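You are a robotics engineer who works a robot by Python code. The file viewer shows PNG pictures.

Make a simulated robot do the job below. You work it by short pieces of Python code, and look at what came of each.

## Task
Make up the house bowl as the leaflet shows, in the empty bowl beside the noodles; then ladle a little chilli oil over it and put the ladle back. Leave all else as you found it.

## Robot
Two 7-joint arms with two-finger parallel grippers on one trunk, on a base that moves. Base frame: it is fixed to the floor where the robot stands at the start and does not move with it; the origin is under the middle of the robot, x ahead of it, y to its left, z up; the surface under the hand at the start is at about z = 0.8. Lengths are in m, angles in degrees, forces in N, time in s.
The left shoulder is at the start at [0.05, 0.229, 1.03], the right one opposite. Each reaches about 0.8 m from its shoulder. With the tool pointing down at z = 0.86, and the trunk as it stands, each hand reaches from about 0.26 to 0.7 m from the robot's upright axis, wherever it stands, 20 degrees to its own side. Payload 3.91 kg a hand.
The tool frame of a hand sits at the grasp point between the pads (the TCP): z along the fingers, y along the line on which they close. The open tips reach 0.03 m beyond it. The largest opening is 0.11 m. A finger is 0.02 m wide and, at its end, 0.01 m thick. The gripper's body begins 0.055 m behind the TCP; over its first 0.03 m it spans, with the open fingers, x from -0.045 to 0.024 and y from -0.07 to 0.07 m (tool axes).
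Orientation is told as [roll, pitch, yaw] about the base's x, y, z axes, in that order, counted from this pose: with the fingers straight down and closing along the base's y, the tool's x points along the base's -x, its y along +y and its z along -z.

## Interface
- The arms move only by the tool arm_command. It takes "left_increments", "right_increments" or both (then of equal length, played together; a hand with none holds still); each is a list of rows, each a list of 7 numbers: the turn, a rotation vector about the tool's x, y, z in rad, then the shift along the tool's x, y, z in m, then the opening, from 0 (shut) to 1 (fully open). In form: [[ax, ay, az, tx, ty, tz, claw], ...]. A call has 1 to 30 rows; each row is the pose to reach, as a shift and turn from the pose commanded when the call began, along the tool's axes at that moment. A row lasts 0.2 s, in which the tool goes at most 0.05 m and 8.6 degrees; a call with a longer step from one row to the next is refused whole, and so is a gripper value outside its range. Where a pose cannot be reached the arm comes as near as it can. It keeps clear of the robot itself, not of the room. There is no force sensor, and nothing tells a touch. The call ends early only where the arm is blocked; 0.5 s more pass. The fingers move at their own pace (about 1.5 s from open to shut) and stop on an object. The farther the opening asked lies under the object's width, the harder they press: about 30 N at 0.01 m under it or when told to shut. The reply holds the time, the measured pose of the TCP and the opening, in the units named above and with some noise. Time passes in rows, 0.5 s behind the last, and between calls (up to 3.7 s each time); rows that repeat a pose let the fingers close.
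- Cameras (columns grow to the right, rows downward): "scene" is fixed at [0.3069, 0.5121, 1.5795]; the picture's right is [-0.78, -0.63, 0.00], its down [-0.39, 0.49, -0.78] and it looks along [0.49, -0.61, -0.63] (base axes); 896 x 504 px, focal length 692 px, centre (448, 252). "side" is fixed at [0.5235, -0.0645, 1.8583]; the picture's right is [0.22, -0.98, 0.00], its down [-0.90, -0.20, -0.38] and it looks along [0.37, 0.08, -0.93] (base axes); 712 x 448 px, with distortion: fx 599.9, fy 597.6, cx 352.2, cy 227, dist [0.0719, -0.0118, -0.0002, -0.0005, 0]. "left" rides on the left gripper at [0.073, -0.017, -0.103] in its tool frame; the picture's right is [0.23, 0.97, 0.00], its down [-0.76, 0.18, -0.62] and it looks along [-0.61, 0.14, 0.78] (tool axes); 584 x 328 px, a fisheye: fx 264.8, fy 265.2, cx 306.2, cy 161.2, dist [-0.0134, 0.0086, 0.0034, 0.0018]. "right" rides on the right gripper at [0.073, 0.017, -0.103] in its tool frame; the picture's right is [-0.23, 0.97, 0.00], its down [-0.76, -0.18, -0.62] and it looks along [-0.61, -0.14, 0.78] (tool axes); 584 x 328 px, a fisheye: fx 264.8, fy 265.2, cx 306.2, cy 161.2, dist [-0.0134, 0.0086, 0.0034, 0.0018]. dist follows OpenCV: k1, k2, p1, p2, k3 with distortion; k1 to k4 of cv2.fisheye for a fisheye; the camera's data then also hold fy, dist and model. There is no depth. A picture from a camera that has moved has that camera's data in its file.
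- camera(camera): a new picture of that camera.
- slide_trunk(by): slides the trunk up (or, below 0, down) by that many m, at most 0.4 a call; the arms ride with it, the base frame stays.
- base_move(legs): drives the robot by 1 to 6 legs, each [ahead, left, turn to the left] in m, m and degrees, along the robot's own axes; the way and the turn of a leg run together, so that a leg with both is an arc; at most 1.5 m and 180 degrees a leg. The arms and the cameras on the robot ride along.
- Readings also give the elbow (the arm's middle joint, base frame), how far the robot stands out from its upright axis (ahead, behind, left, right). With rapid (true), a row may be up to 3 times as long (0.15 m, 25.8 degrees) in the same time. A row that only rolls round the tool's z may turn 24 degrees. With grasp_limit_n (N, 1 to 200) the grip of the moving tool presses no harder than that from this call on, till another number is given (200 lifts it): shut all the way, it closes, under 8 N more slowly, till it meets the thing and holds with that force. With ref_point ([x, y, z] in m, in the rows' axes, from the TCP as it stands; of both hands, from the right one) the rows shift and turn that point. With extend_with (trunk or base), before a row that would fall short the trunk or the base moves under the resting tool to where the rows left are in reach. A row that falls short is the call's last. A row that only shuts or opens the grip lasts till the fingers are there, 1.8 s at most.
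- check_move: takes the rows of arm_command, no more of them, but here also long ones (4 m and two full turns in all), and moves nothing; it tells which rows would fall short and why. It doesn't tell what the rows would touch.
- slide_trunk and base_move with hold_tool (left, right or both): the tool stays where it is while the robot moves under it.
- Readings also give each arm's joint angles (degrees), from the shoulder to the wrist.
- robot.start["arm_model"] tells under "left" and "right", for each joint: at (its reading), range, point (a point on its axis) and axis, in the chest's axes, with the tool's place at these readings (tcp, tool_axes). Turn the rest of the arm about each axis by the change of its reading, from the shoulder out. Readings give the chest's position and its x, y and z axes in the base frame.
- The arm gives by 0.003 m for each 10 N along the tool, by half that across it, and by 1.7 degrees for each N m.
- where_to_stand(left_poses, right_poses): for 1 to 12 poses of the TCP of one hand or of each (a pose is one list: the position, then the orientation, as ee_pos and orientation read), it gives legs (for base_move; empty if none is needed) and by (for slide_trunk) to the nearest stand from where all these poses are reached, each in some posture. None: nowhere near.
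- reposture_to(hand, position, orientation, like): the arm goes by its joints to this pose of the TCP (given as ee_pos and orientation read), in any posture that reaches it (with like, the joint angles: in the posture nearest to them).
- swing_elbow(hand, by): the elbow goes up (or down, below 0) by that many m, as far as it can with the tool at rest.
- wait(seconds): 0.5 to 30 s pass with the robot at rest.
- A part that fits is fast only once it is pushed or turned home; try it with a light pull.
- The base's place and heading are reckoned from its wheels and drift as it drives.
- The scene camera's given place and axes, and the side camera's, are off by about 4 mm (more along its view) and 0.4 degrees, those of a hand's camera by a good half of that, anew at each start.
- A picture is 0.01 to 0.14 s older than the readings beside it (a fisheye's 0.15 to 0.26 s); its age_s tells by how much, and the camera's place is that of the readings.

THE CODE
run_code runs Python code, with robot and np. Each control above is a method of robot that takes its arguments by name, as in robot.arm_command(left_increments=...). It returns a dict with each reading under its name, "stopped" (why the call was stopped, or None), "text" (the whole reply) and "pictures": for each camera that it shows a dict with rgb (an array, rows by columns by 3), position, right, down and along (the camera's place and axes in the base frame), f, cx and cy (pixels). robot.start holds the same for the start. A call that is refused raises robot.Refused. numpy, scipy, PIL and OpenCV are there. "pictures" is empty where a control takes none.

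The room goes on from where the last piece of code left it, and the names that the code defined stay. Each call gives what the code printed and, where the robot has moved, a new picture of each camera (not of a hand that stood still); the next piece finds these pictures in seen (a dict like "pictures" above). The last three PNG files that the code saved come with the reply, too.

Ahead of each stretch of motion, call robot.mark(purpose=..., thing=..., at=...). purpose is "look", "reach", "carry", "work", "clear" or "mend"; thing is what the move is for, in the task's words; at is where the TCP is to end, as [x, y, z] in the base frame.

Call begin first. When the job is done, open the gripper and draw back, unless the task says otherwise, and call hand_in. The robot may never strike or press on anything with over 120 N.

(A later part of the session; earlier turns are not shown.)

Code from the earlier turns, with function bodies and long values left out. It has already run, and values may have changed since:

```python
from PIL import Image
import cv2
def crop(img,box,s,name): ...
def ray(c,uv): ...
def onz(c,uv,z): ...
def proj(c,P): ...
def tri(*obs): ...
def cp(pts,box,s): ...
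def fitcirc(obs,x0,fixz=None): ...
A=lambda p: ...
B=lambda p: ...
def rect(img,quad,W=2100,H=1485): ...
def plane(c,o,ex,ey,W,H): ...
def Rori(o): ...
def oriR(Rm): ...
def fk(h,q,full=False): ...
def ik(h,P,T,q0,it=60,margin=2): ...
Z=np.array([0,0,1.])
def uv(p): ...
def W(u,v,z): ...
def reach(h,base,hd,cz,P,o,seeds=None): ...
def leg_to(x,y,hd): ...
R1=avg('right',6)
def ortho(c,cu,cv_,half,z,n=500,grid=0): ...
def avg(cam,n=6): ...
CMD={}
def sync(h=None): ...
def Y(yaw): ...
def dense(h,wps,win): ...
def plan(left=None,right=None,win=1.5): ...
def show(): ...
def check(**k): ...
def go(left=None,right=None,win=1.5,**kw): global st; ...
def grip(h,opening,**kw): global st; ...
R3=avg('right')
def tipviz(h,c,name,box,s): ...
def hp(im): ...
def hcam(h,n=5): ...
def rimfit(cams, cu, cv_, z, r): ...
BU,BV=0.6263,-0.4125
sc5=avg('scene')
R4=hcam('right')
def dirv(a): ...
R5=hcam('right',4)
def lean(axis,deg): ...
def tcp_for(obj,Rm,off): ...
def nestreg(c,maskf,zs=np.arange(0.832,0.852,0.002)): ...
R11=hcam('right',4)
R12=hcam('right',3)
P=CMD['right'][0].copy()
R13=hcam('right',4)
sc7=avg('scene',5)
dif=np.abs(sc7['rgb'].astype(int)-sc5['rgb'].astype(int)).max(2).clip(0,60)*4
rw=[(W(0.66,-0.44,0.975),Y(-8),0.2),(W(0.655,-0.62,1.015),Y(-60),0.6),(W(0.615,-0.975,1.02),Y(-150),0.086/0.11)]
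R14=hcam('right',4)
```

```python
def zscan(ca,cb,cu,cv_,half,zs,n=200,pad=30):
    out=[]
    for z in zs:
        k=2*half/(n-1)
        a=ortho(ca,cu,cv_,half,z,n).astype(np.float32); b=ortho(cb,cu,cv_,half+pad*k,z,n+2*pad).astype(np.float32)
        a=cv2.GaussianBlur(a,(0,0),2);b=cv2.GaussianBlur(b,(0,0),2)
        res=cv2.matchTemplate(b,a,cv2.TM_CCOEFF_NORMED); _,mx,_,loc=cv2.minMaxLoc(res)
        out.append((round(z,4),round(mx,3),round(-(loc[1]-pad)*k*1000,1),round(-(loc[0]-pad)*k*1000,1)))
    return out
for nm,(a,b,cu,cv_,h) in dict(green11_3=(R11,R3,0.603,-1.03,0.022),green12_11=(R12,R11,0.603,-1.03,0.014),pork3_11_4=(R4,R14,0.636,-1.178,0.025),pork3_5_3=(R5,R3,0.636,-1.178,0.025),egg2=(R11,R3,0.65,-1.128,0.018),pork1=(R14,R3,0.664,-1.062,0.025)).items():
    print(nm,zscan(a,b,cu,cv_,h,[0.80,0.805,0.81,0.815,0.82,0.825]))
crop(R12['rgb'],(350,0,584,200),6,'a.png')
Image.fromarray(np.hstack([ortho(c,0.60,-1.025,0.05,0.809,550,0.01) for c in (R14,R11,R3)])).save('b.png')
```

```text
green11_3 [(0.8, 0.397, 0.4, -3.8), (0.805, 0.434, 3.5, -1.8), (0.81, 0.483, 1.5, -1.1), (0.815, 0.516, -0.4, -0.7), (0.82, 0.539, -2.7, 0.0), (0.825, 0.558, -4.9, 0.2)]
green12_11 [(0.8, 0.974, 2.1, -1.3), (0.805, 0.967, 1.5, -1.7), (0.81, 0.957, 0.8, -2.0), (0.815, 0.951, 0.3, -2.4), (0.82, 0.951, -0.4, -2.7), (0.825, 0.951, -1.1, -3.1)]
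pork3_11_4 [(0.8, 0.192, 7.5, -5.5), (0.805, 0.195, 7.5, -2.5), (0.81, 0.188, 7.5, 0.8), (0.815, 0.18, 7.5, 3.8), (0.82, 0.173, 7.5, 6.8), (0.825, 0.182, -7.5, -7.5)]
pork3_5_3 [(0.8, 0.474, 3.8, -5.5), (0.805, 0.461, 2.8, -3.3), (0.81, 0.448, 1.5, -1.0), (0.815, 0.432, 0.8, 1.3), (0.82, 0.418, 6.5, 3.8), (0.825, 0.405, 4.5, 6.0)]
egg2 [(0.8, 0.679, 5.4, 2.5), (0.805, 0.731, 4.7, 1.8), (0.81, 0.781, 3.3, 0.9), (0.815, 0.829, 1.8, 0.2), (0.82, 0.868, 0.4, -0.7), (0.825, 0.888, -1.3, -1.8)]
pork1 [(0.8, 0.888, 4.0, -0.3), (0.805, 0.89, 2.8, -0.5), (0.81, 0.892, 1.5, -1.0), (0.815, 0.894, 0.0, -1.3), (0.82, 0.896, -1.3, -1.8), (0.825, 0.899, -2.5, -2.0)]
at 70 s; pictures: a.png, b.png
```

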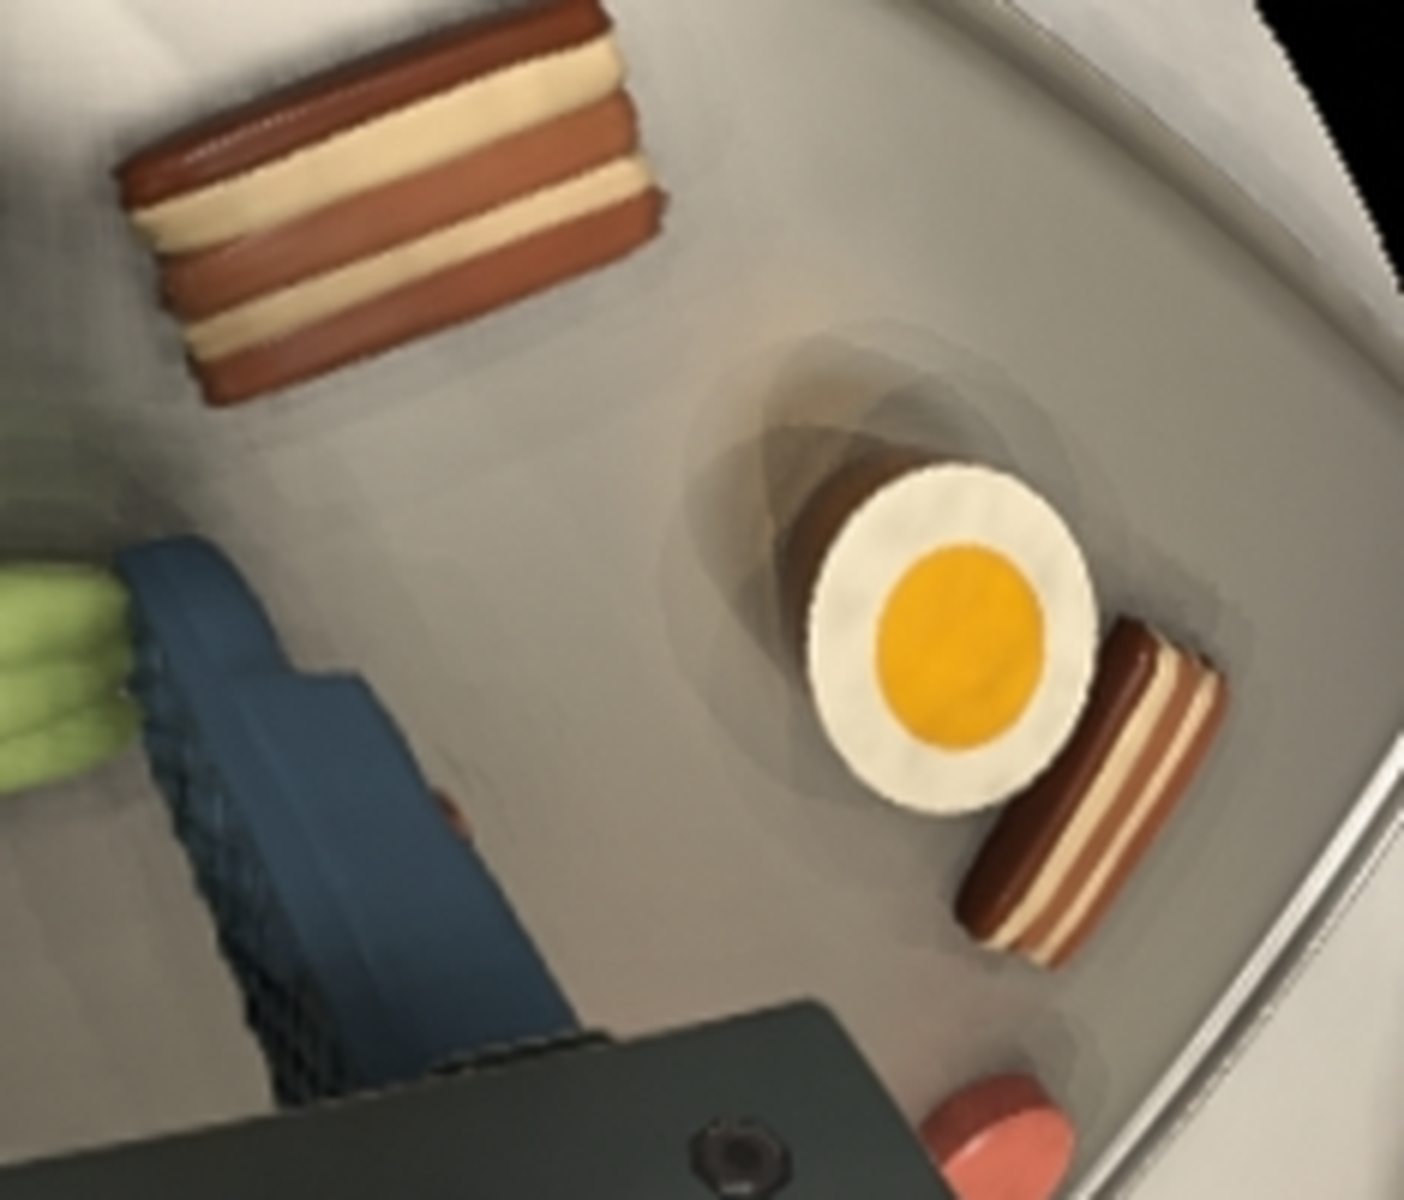

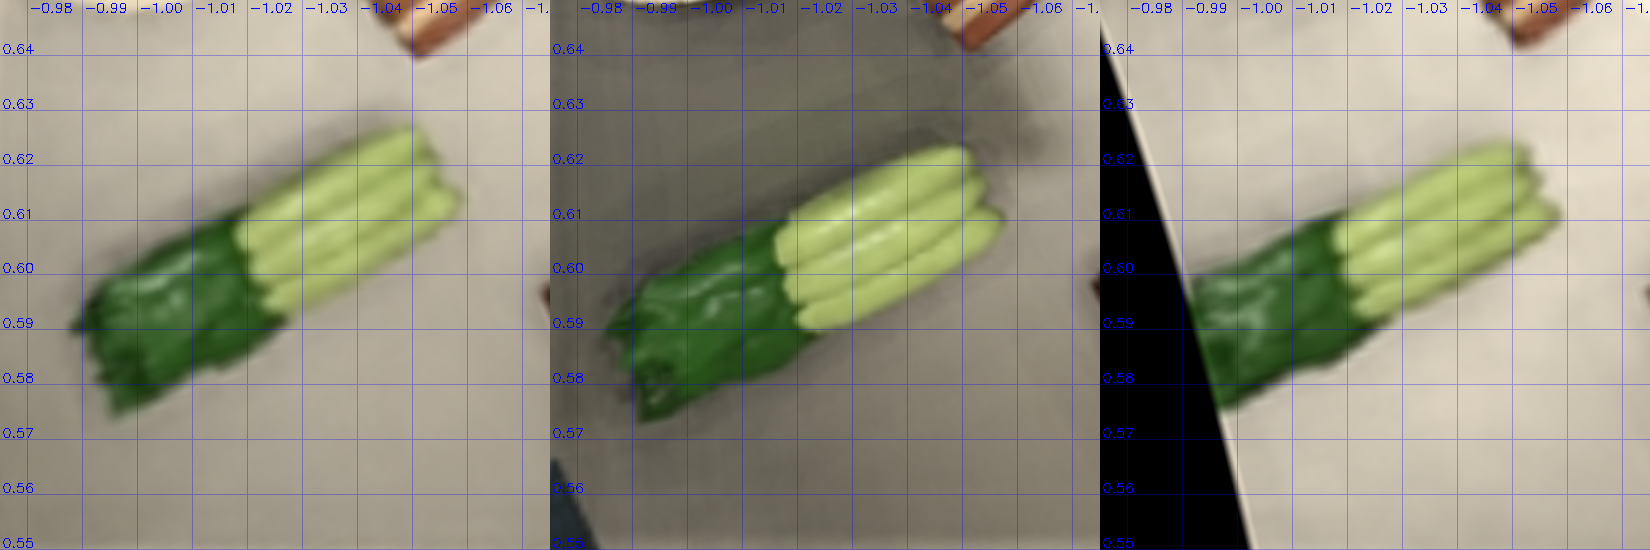

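```python
G=W(0.6028,-1.0215,0)
robot.mark(purpose='mend',thing='second green',at=[float(x) for x in G+0.83*Z])
go(right=[(W(0.606,-1.03,0.955),Y(-152),None),(G+0.86*Z,None,0.082/0.11,0.035),(G+0.838*Z,None,None,0.012),(G+0.830*Z,None,None,0.005)])
R15=hcam('right',3)
Image.fromarray(np.hstack([ortho(R15,0.60,-1.025,0.06,z,650,0.01) for z in (0.80,0.81)])).save('a.png')
```

```text
left uvz [ 0.411  -0.1282  1.0202] ori [-0.1, -22.2, -9.9] open 0.0873 err [0.8 2.  0.2] q [109.6, 116.0, -89.8, 131.1, 100.8, -87.5, -13.2] elbow [ 0.064 -0.104  1.097]
right uvz [ 0.6033 -1.0209  0.8338] ori [0.0, 0.2, -144.1] open 0.0819 err [0.4 0.6 3.8] q [103.9, 104.6, -122.9, 113.9, -101.3, 73.8, -4.0] elbow [ 0.333 -1.124  1.112]
t 71.9 stopped None chest [0.3066, -0.5614, 1.1343]
at 72 s; pictures: scene, right, side, a.png
```

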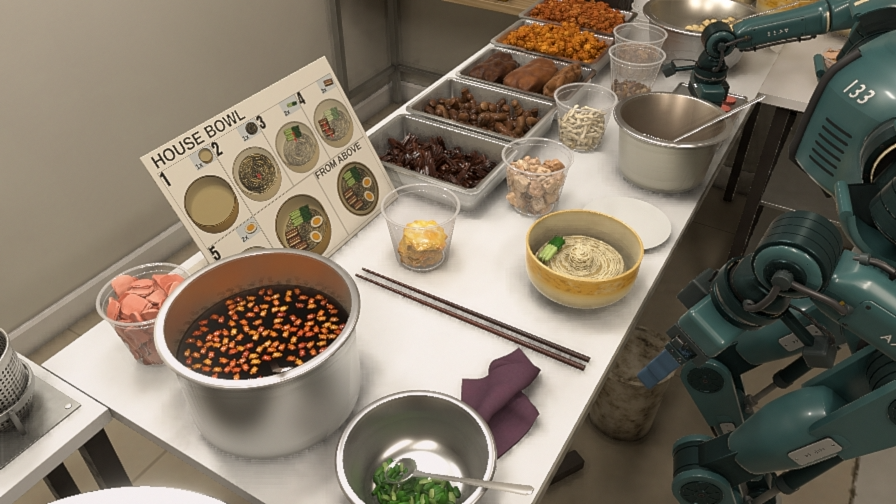

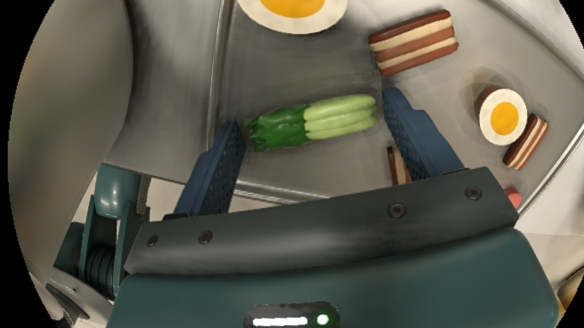

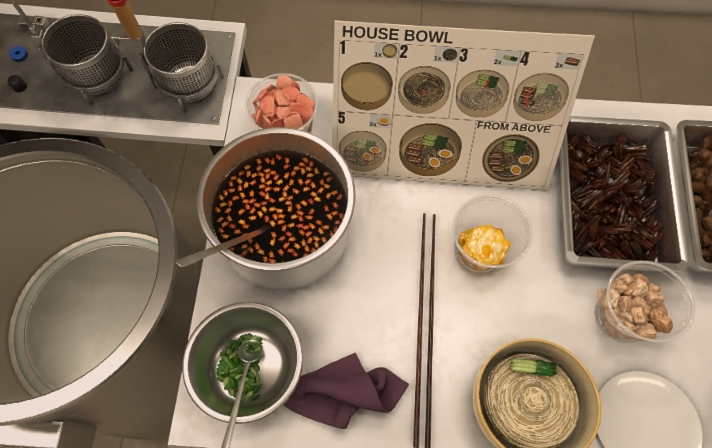

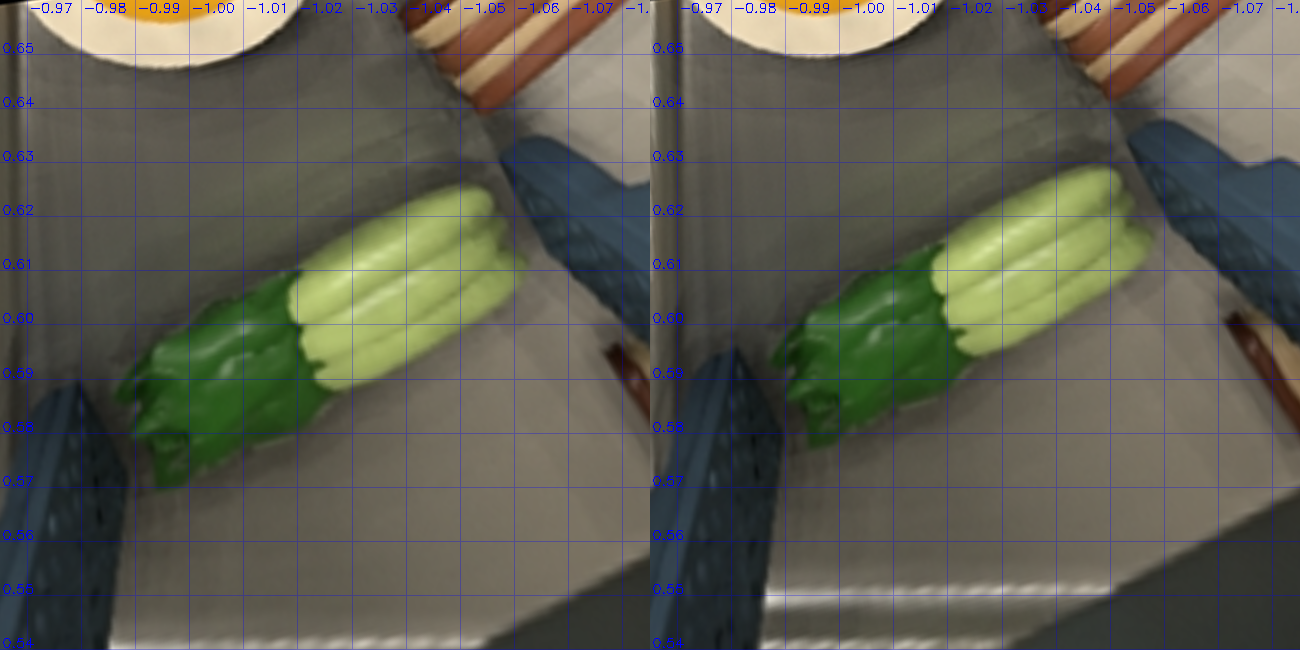

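```python
P=CMD['right'][0].copy(); P[2]=0.835; P+=-0.002*dirv(28)
go(right=[(P,None,0.078/0.11,0.005)],win=1)
grip('right',0.0,grasp_limit_n=12)
Ra=hcam('right',2)
go(right=[(P+0.022*Z,None,None,0.008)])
Rb=robot.camera(camera='right')['pictures']['right']
st=robot.wait(seconds=1.0); show()
Rc=robot.camera(camera='right')['pictures']['right']
Image.fromarray(np.vstack([c['rgb'][75:165,210:420] for c in (Ra,Rb,Rc)])).resize((1050,1350),Image.BICUBIC).save('a.png')
```

```text
left uvz [ 0.4125 -0.1281  1.021 ] ori [-0.1, -22.1, -9.9] open 0.0873 err [2.3 2.3 1. ] q [109.6, 116.0, -89.6, 131.1, 100.8, -87.7, -13.1] elbow [ 0.06  -0.108  1.097]
right uvz [ 0.6014 -1.0235  0.833 ] ori [0.0, 0.2, -144.1] open 0.0778 err [ 0.5 -1.  -2. ] q [103.7, 105.2, -122.5, 114.3, -101.5, 74.1, -4.3] elbow [ 0.326 -1.124  1.109]
t 72.8 stopped None chest [0.3078, -0.5612, 1.1353]
left uvz [ 0.4126 -0.1281  1.021 ] ori [-0.1, -22.2, -9.9] open 0.0873 err [2.4 2.3 1. ] q [109.6, 116.0, -89.6, 131.1, 100.8, -87.6, -13.1] elbow [ 0.06  -0.108  1.097]
right uvz [ 0.6014 -1.024   0.8331] ori [0.0, 0.1, -144.1] open 0.0697 err [ 0.6 -1.5 -1.9] q [103.7, 105.2, -122.4, 114.2, -101.5, 74.1, -4.4] elbow [ 0.326 -1.124  1.109]
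t 73.8 stopped None chest [0.3079, -0.5612, 1.1355]
left uvz [ 0.4126 -0.1281  1.021 ] ori [-0.1, -22.2, -9.9] open 0.0873 err [2.4 2.3 1. ] q [109.7, 115.9, -89.5, 131.0, 101.0, -87.8, -13.0] elbow [ 0.062 -0.107  1.096]
right uvz [ 0.6009 -1.0233  0.8559] ori [0.0, 0.1, -144.1] open 0.0697 err [-0.  -0.9 -1.1] q [105.8, 107.0, -119.2, 115.9, -100.4, 79.4, -4.9] elbow [ 0.321 -1.121  1.11 ]
t 75.1 stopped None chest [0.3073, -0.5614, 1.1335]
left uvz [ 0.4126 -0.1281  1.0209] ori [-0.1, -22.1, -9.9] open 0.0873 err [2.4 2.3 0.9] q [109.7, 115.9, -89.5, 131.0, 101.0, -87.8, -13.0] elbow [ 0.062 -0.107  1.096]
right uvz [ 0.6009 -1.0234  0.8556] ori [0.0, 0.1, -144.1] open 0.0697 err [-0.  -1.  -1.4] q [105.8, 107.0, -119.3, 115.9, -100.4, 79.4, -4.9] elbow [ 0.321 -1.121  1.11 ]
t 76.1 stopped None chest [0.3073, -0.5614, 1.1335]
at 76 s; pictures: scene, right, side, a.png
```

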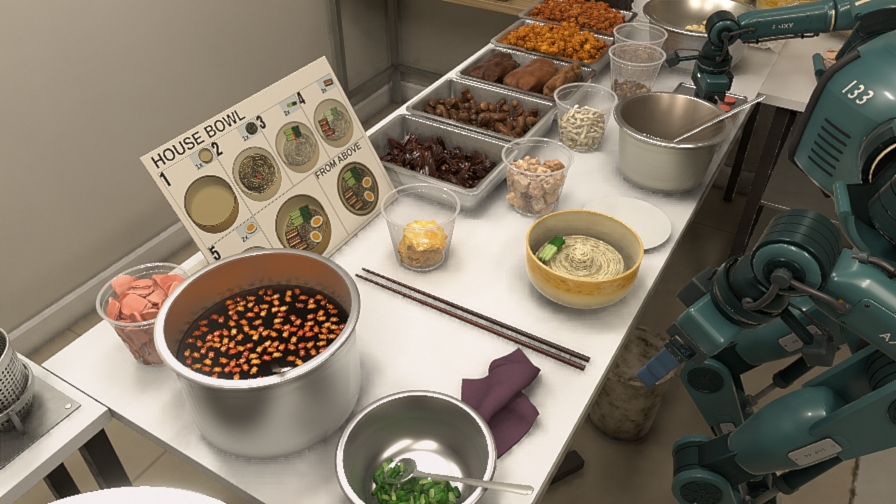

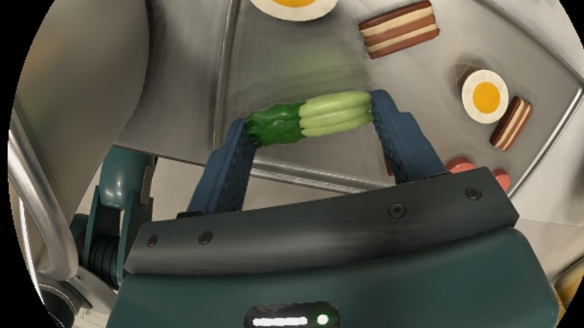

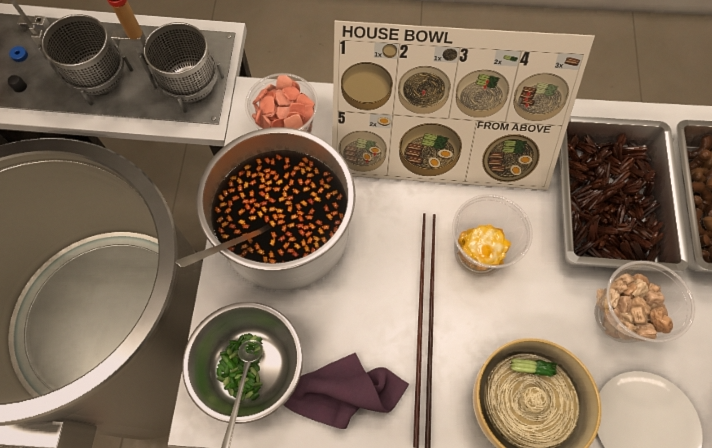

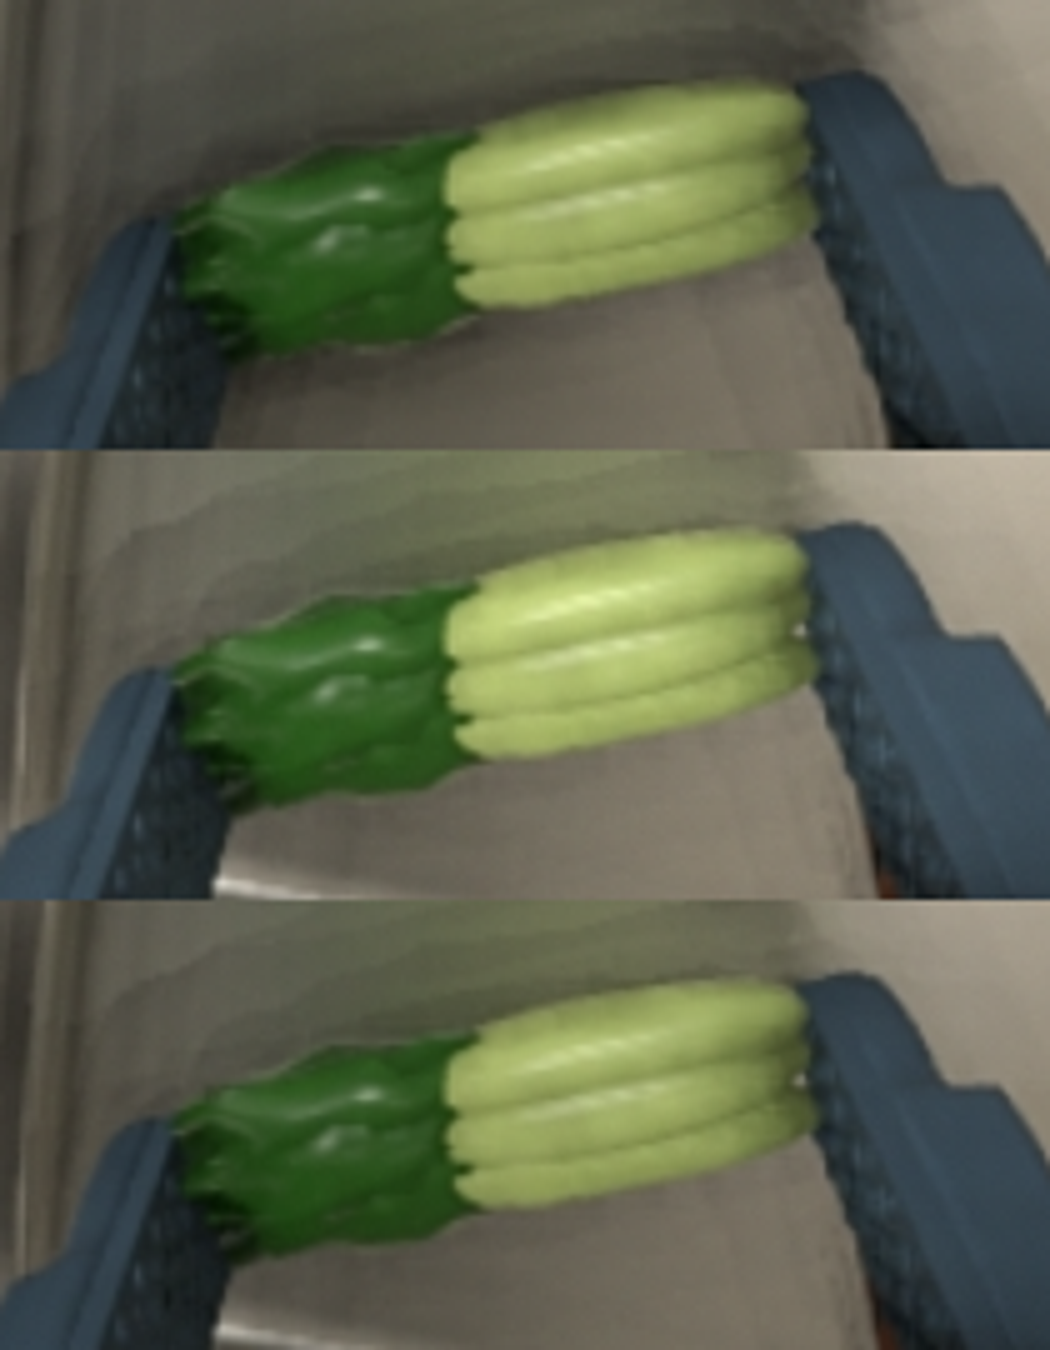

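```python
Image.fromarray(np.hstack([ortho(c,0.62,-0.86,0.15,0.93,600,0.02) for c in (R14,R1,R11)])).save('a.png')
P=CMD['right'][0].copy()
robot.mark(purpose='carry',thing='second green',at=[float(x) for x in W(0.662,-0.414,0.875)])
go(right=[(W(0.607,-1.04,0.90),None,None,0.018),(W(0.62,-1.03,0.995),Y(-135),None,0.025,5)],win=2)
Rd=robot.camera(camera='right')['pictures']['right']
Image.fromarray(np.vstack([c['rgb'][75:165,210:420] for c in (Rc,Rd)])).resize((1050,900),Image.BICUBIC).save('b.png')
```

```text
left uvz [ 0.4126 -0.1282  1.0209] ori [-0.1, -22.1, -9.9] open 0.0873 err [2.4 2.2 0.9] q [109.8, 115.8, -89.1, 130.9, 101.2, -88.2, -12.9] elbow [ 0.06  -0.108  1.096]
right uvz [ 0.6194 -1.03    0.9959] ori [0.1, 0.1, -127.2] open 0.0697 err [-0.6 -0.1  0.9] q [110.6, 103.7, -96.9, 113.5, -89.3, 103.8, -22.7] elbow [ 0.341 -1.122  1.111]
t 78.4 stopped None chest [0.3071, -0.5626, 1.1328]
at 78 s; pictures: scene, right, side, a.png, b.png
```

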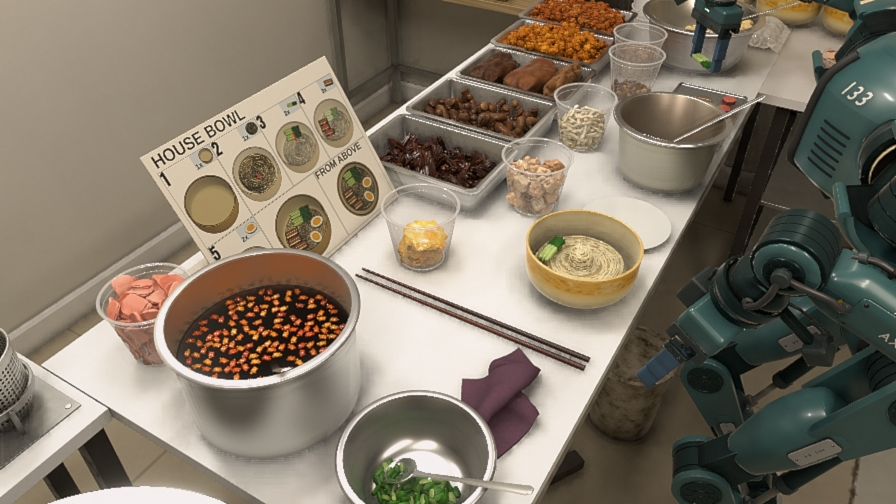

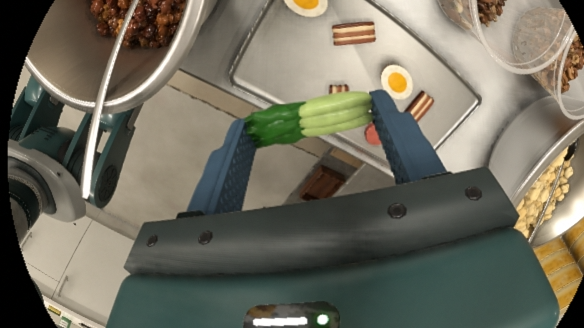

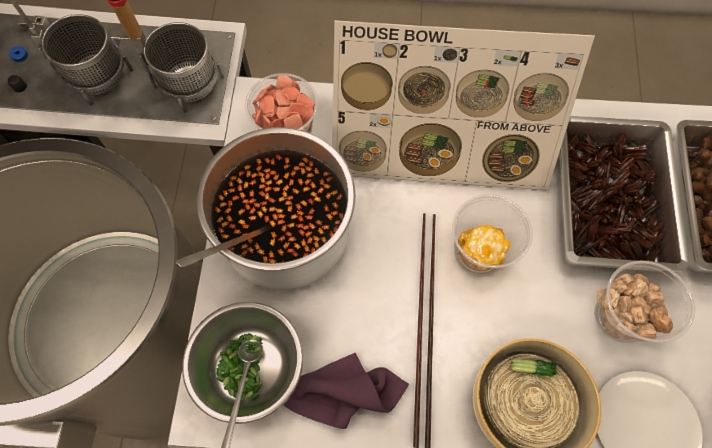

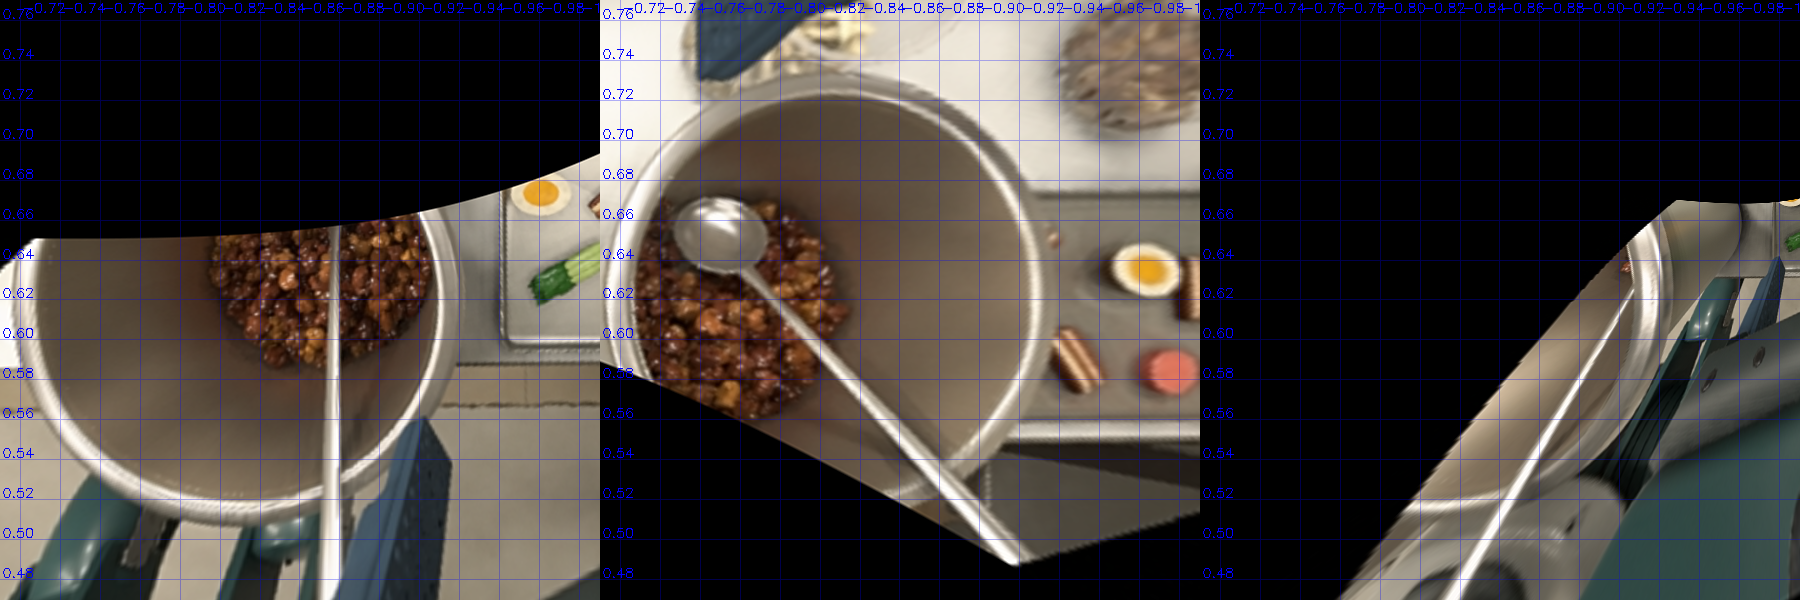

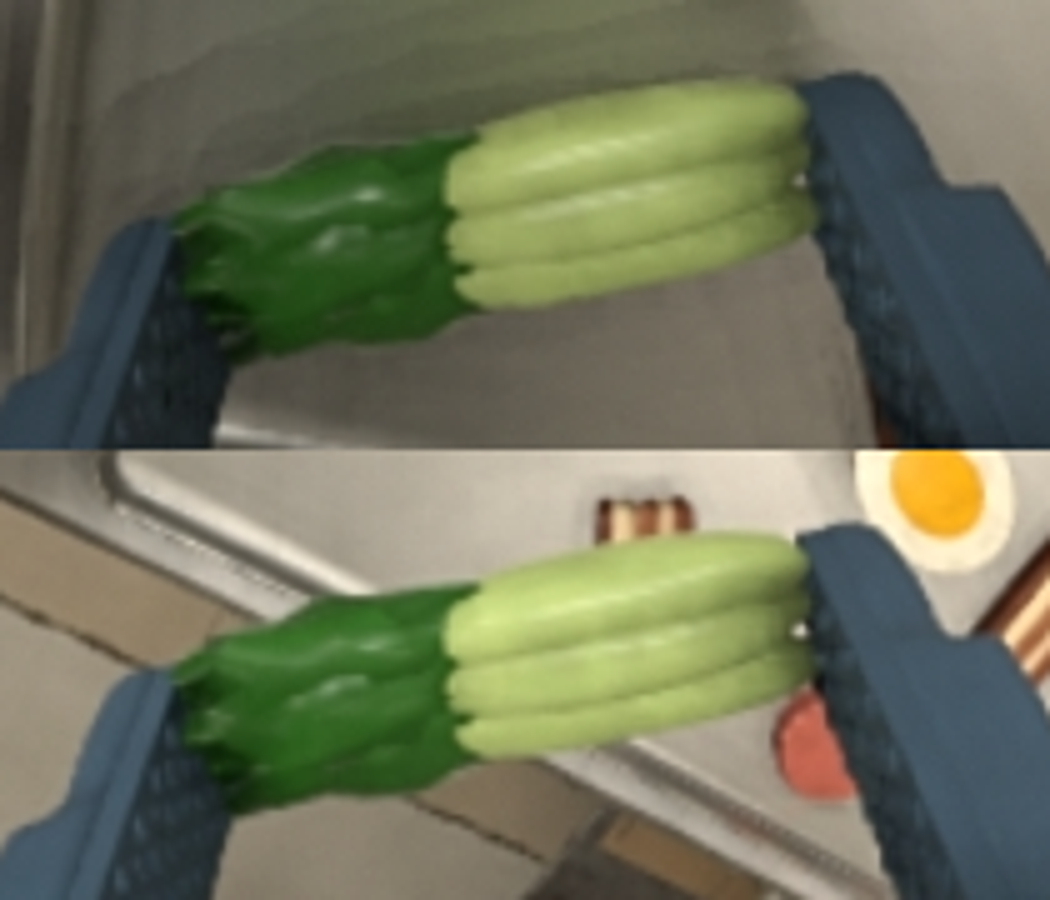

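```python
rw=[(W(0.64,-0.93,1.005),Y(-115),None,0.04),(W(0.66,-0.62,1.005),Y(-45),None,0.04),(W(0.662,-0.44,0.96),Y(-4),None,0.04),(W(0.662,-0.414,0.912),Y(0),None,0.025)]
go(right=rw,win=2)
R16=hcam('right',4)
Image.fromarray(np.hstack([ortho(R16,0.66,BV,0.08,z,700,0.01) for z in (0.847,0.912-0.025)])).save('a.png')
```

```text
left uvz [ 0.4126 -0.128   1.0209] ori [-0.1, -22.2, -9.9] open 0.0873 err [2.4 2.4 0.9] q [109.6, 116.0, -89.6, 131.1, 100.8, -87.6, -13.1] elbow [ 0.062 -0.106  1.097]
right uvz [ 0.6589 -0.4178  0.9098] ori [0.2, 0.2, 7.9] open 0.0697 err [-2.6 -4.2 -2.2] q [91.8, -2.8, -99.2, 71.7, -85.2, 81.6, -93.9] elbow [ 0.62  -0.711  1.144]
t 82.9 stopped None chest [0.3092, -0.5629, 1.135]
at 83 s; pictures: scene, right, side, a.png
```

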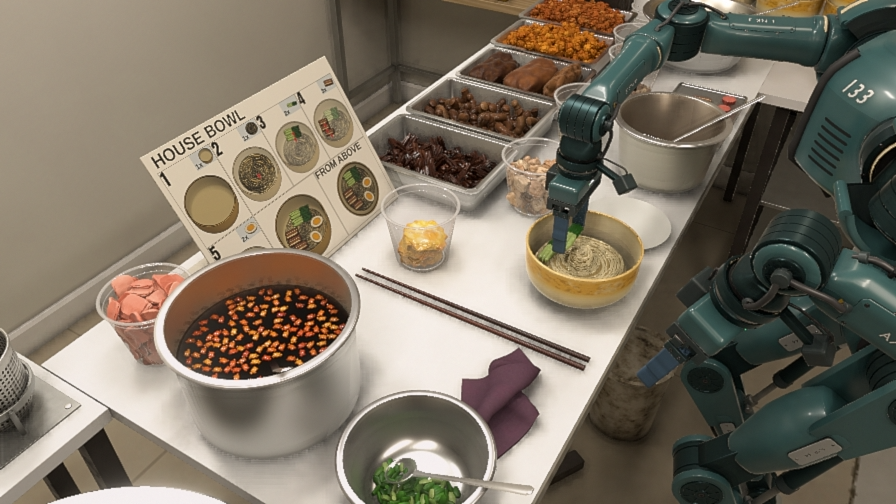

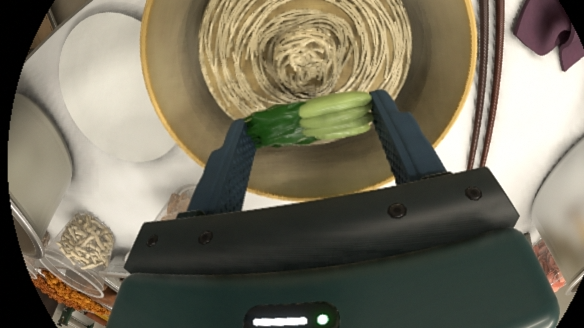

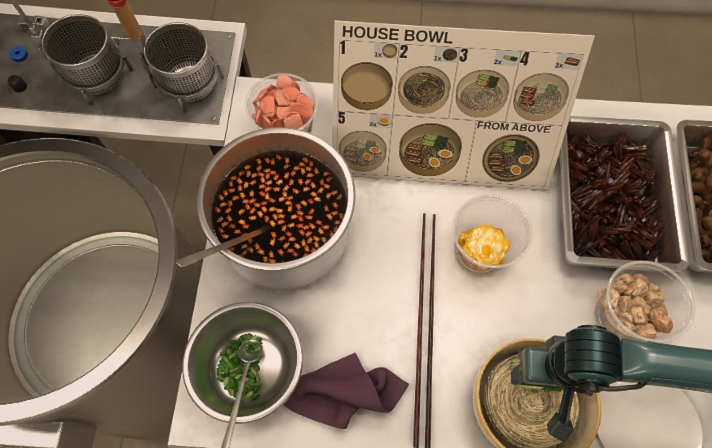

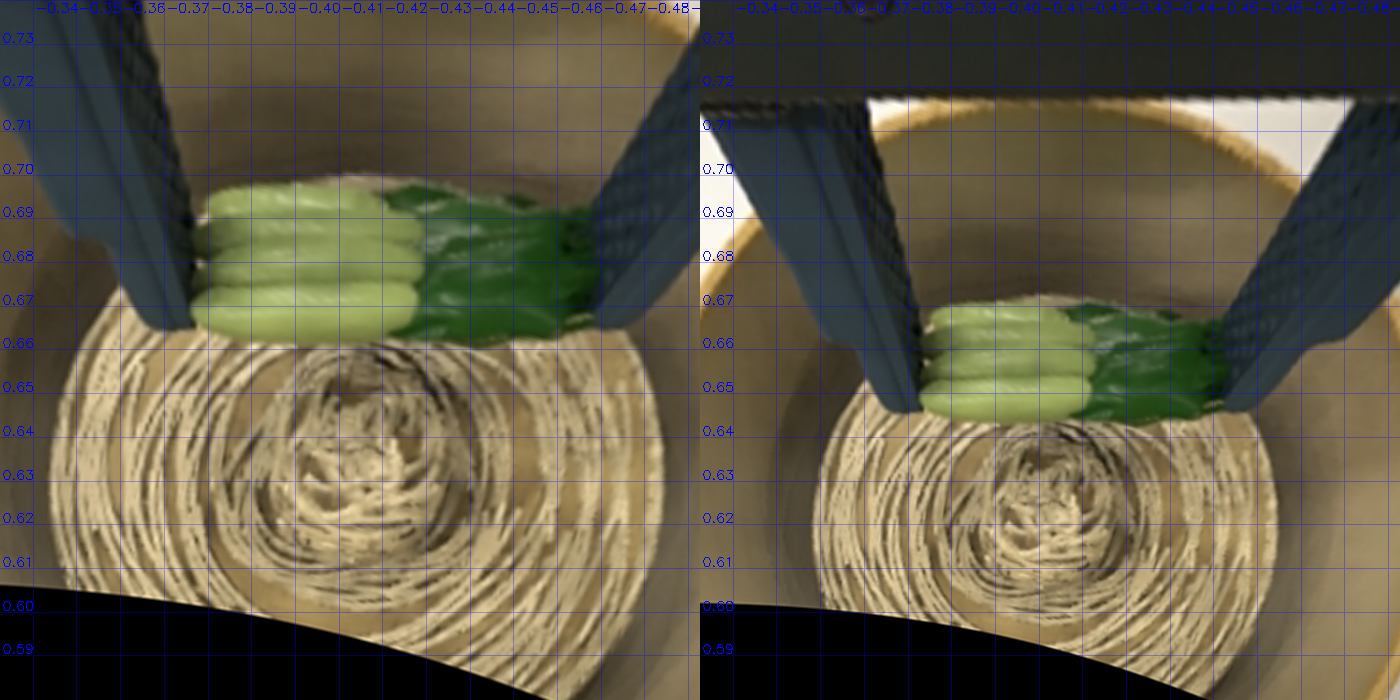

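```python
go(right=[(W(0.6665,-0.413,0.886),None,None,0.012)])
R17=hcam('right',4); sc8=avg('scene',3); sd8=avg('side',3)
Image.fromarray(np.hstack([ortho(R17,0.66,BV,0.06,z,700,0.01) for z in (0.847,0.861)])).save('a.png')
crop(sc8['rgb'],(520,190,640,300),8,'b.png')
```

```text
left uvz [ 0.4125 -0.1282  1.0209] ori [-0.1, -22.1, -9.9] open 0.0873 err [2.3 2.2 0.9] q [109.6, 116.0, -89.6, 131.1, 100.8, -87.6, -13.1] elbow [ 0.062 -0.106  1.097]
right uvz [ 0.667  -0.4163  0.8854] ori [0.3, 0.0, 7.7] open 0.0697 err [ 0.9 -3.2 -0.6] q [89.2, -3.7, -100.8, 69.1, -86.8, 79.5, -95.3] elbow [ 0.617 -0.708  1.129]
t 84.2 stopped None chest [0.3092, -0.5631, 1.1349]
at 84 s; pictures: scene, right, side, a.png, b.png
```

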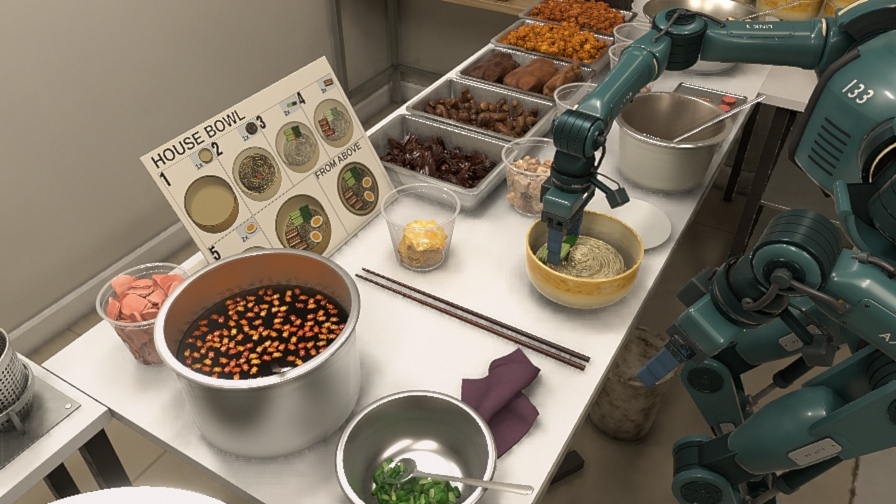

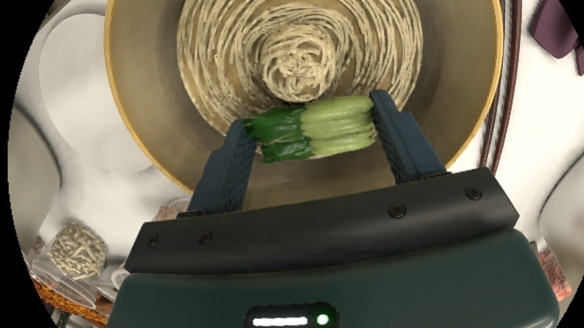

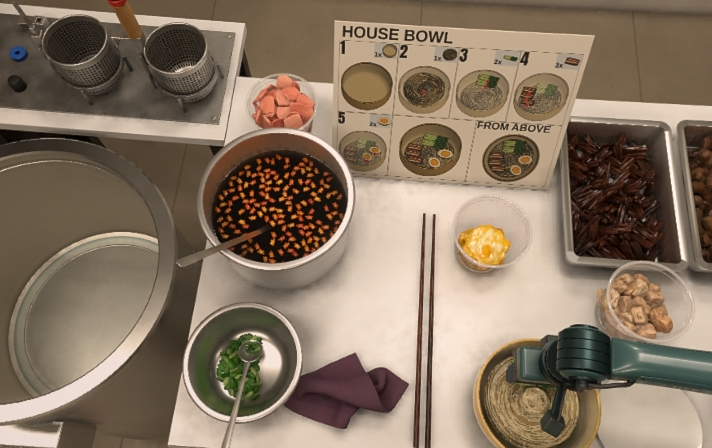

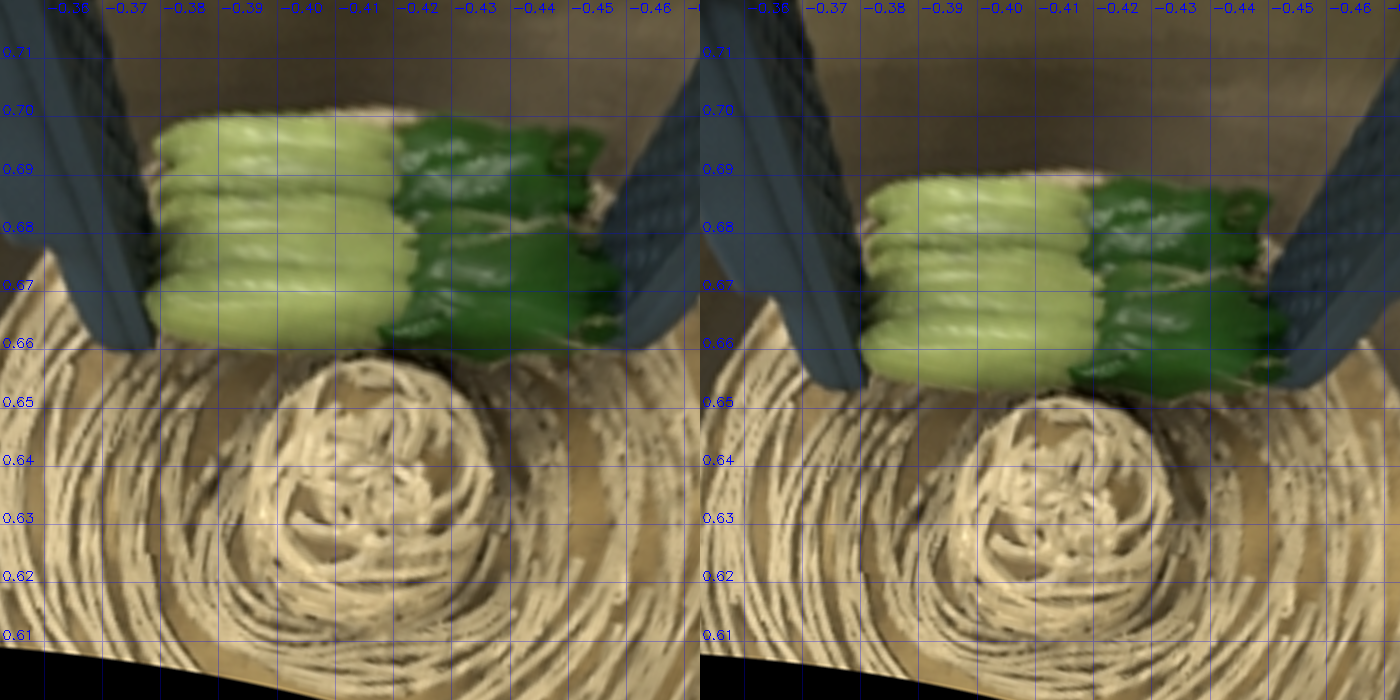

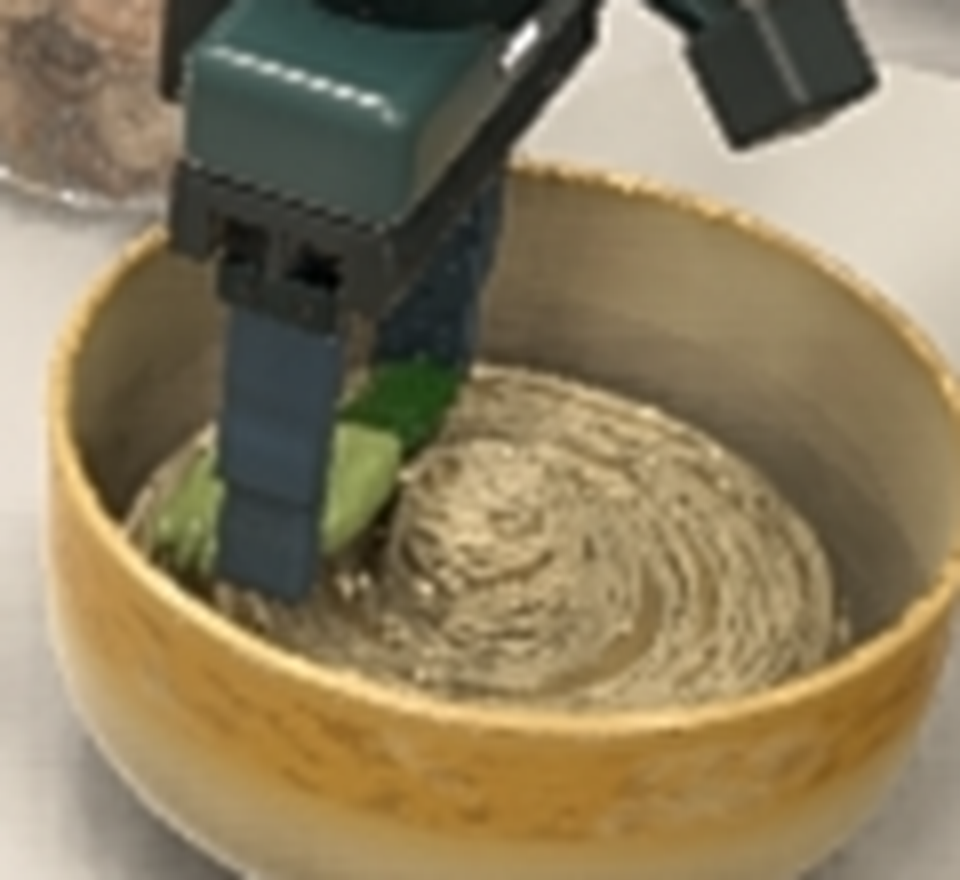

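```python
go(right=[(W(0.665,-0.4122,0.882),None,None,0.003),(W(0.6655,-0.4122,0.8745),None,None,0.004)],win=1)
R18=hcam('right',3); sc8=avg('scene',3)
Image.fromarray(np.hstack([ortho(R18,0.66,BV,0.06,z,700,0.01) for z in (0.851,)])).save('a.png')
crop(sc8['rgb'],(520,190,640,300),8,'b.png')
```

```text
left uvz [ 0.4124 -0.1283  1.0211] ori [-0.1, -22.2, -9.9] open 0.0873 err [2.2 2.1 1.1] q [109.6, 116.0, -89.7, 131.1, 100.8, -87.6, -13.1] elbow [ 0.061 -0.11   1.096]
right uvz [ 0.6655 -0.4133  0.8765] ori [0.2, 0.0, 7.8] open 0.0697 err [ 0.1 -1.1  2. ] q [88.3, -4.3, -101.4, 68.3, -87.4, 78.9, -95.4] elbow [ 0.617 -0.708  1.125]
t 85.3 stopped None chest [0.3089, -0.5632, 1.1351]
at 85 s; pictures: scene, right, side, a.png, b.png
```

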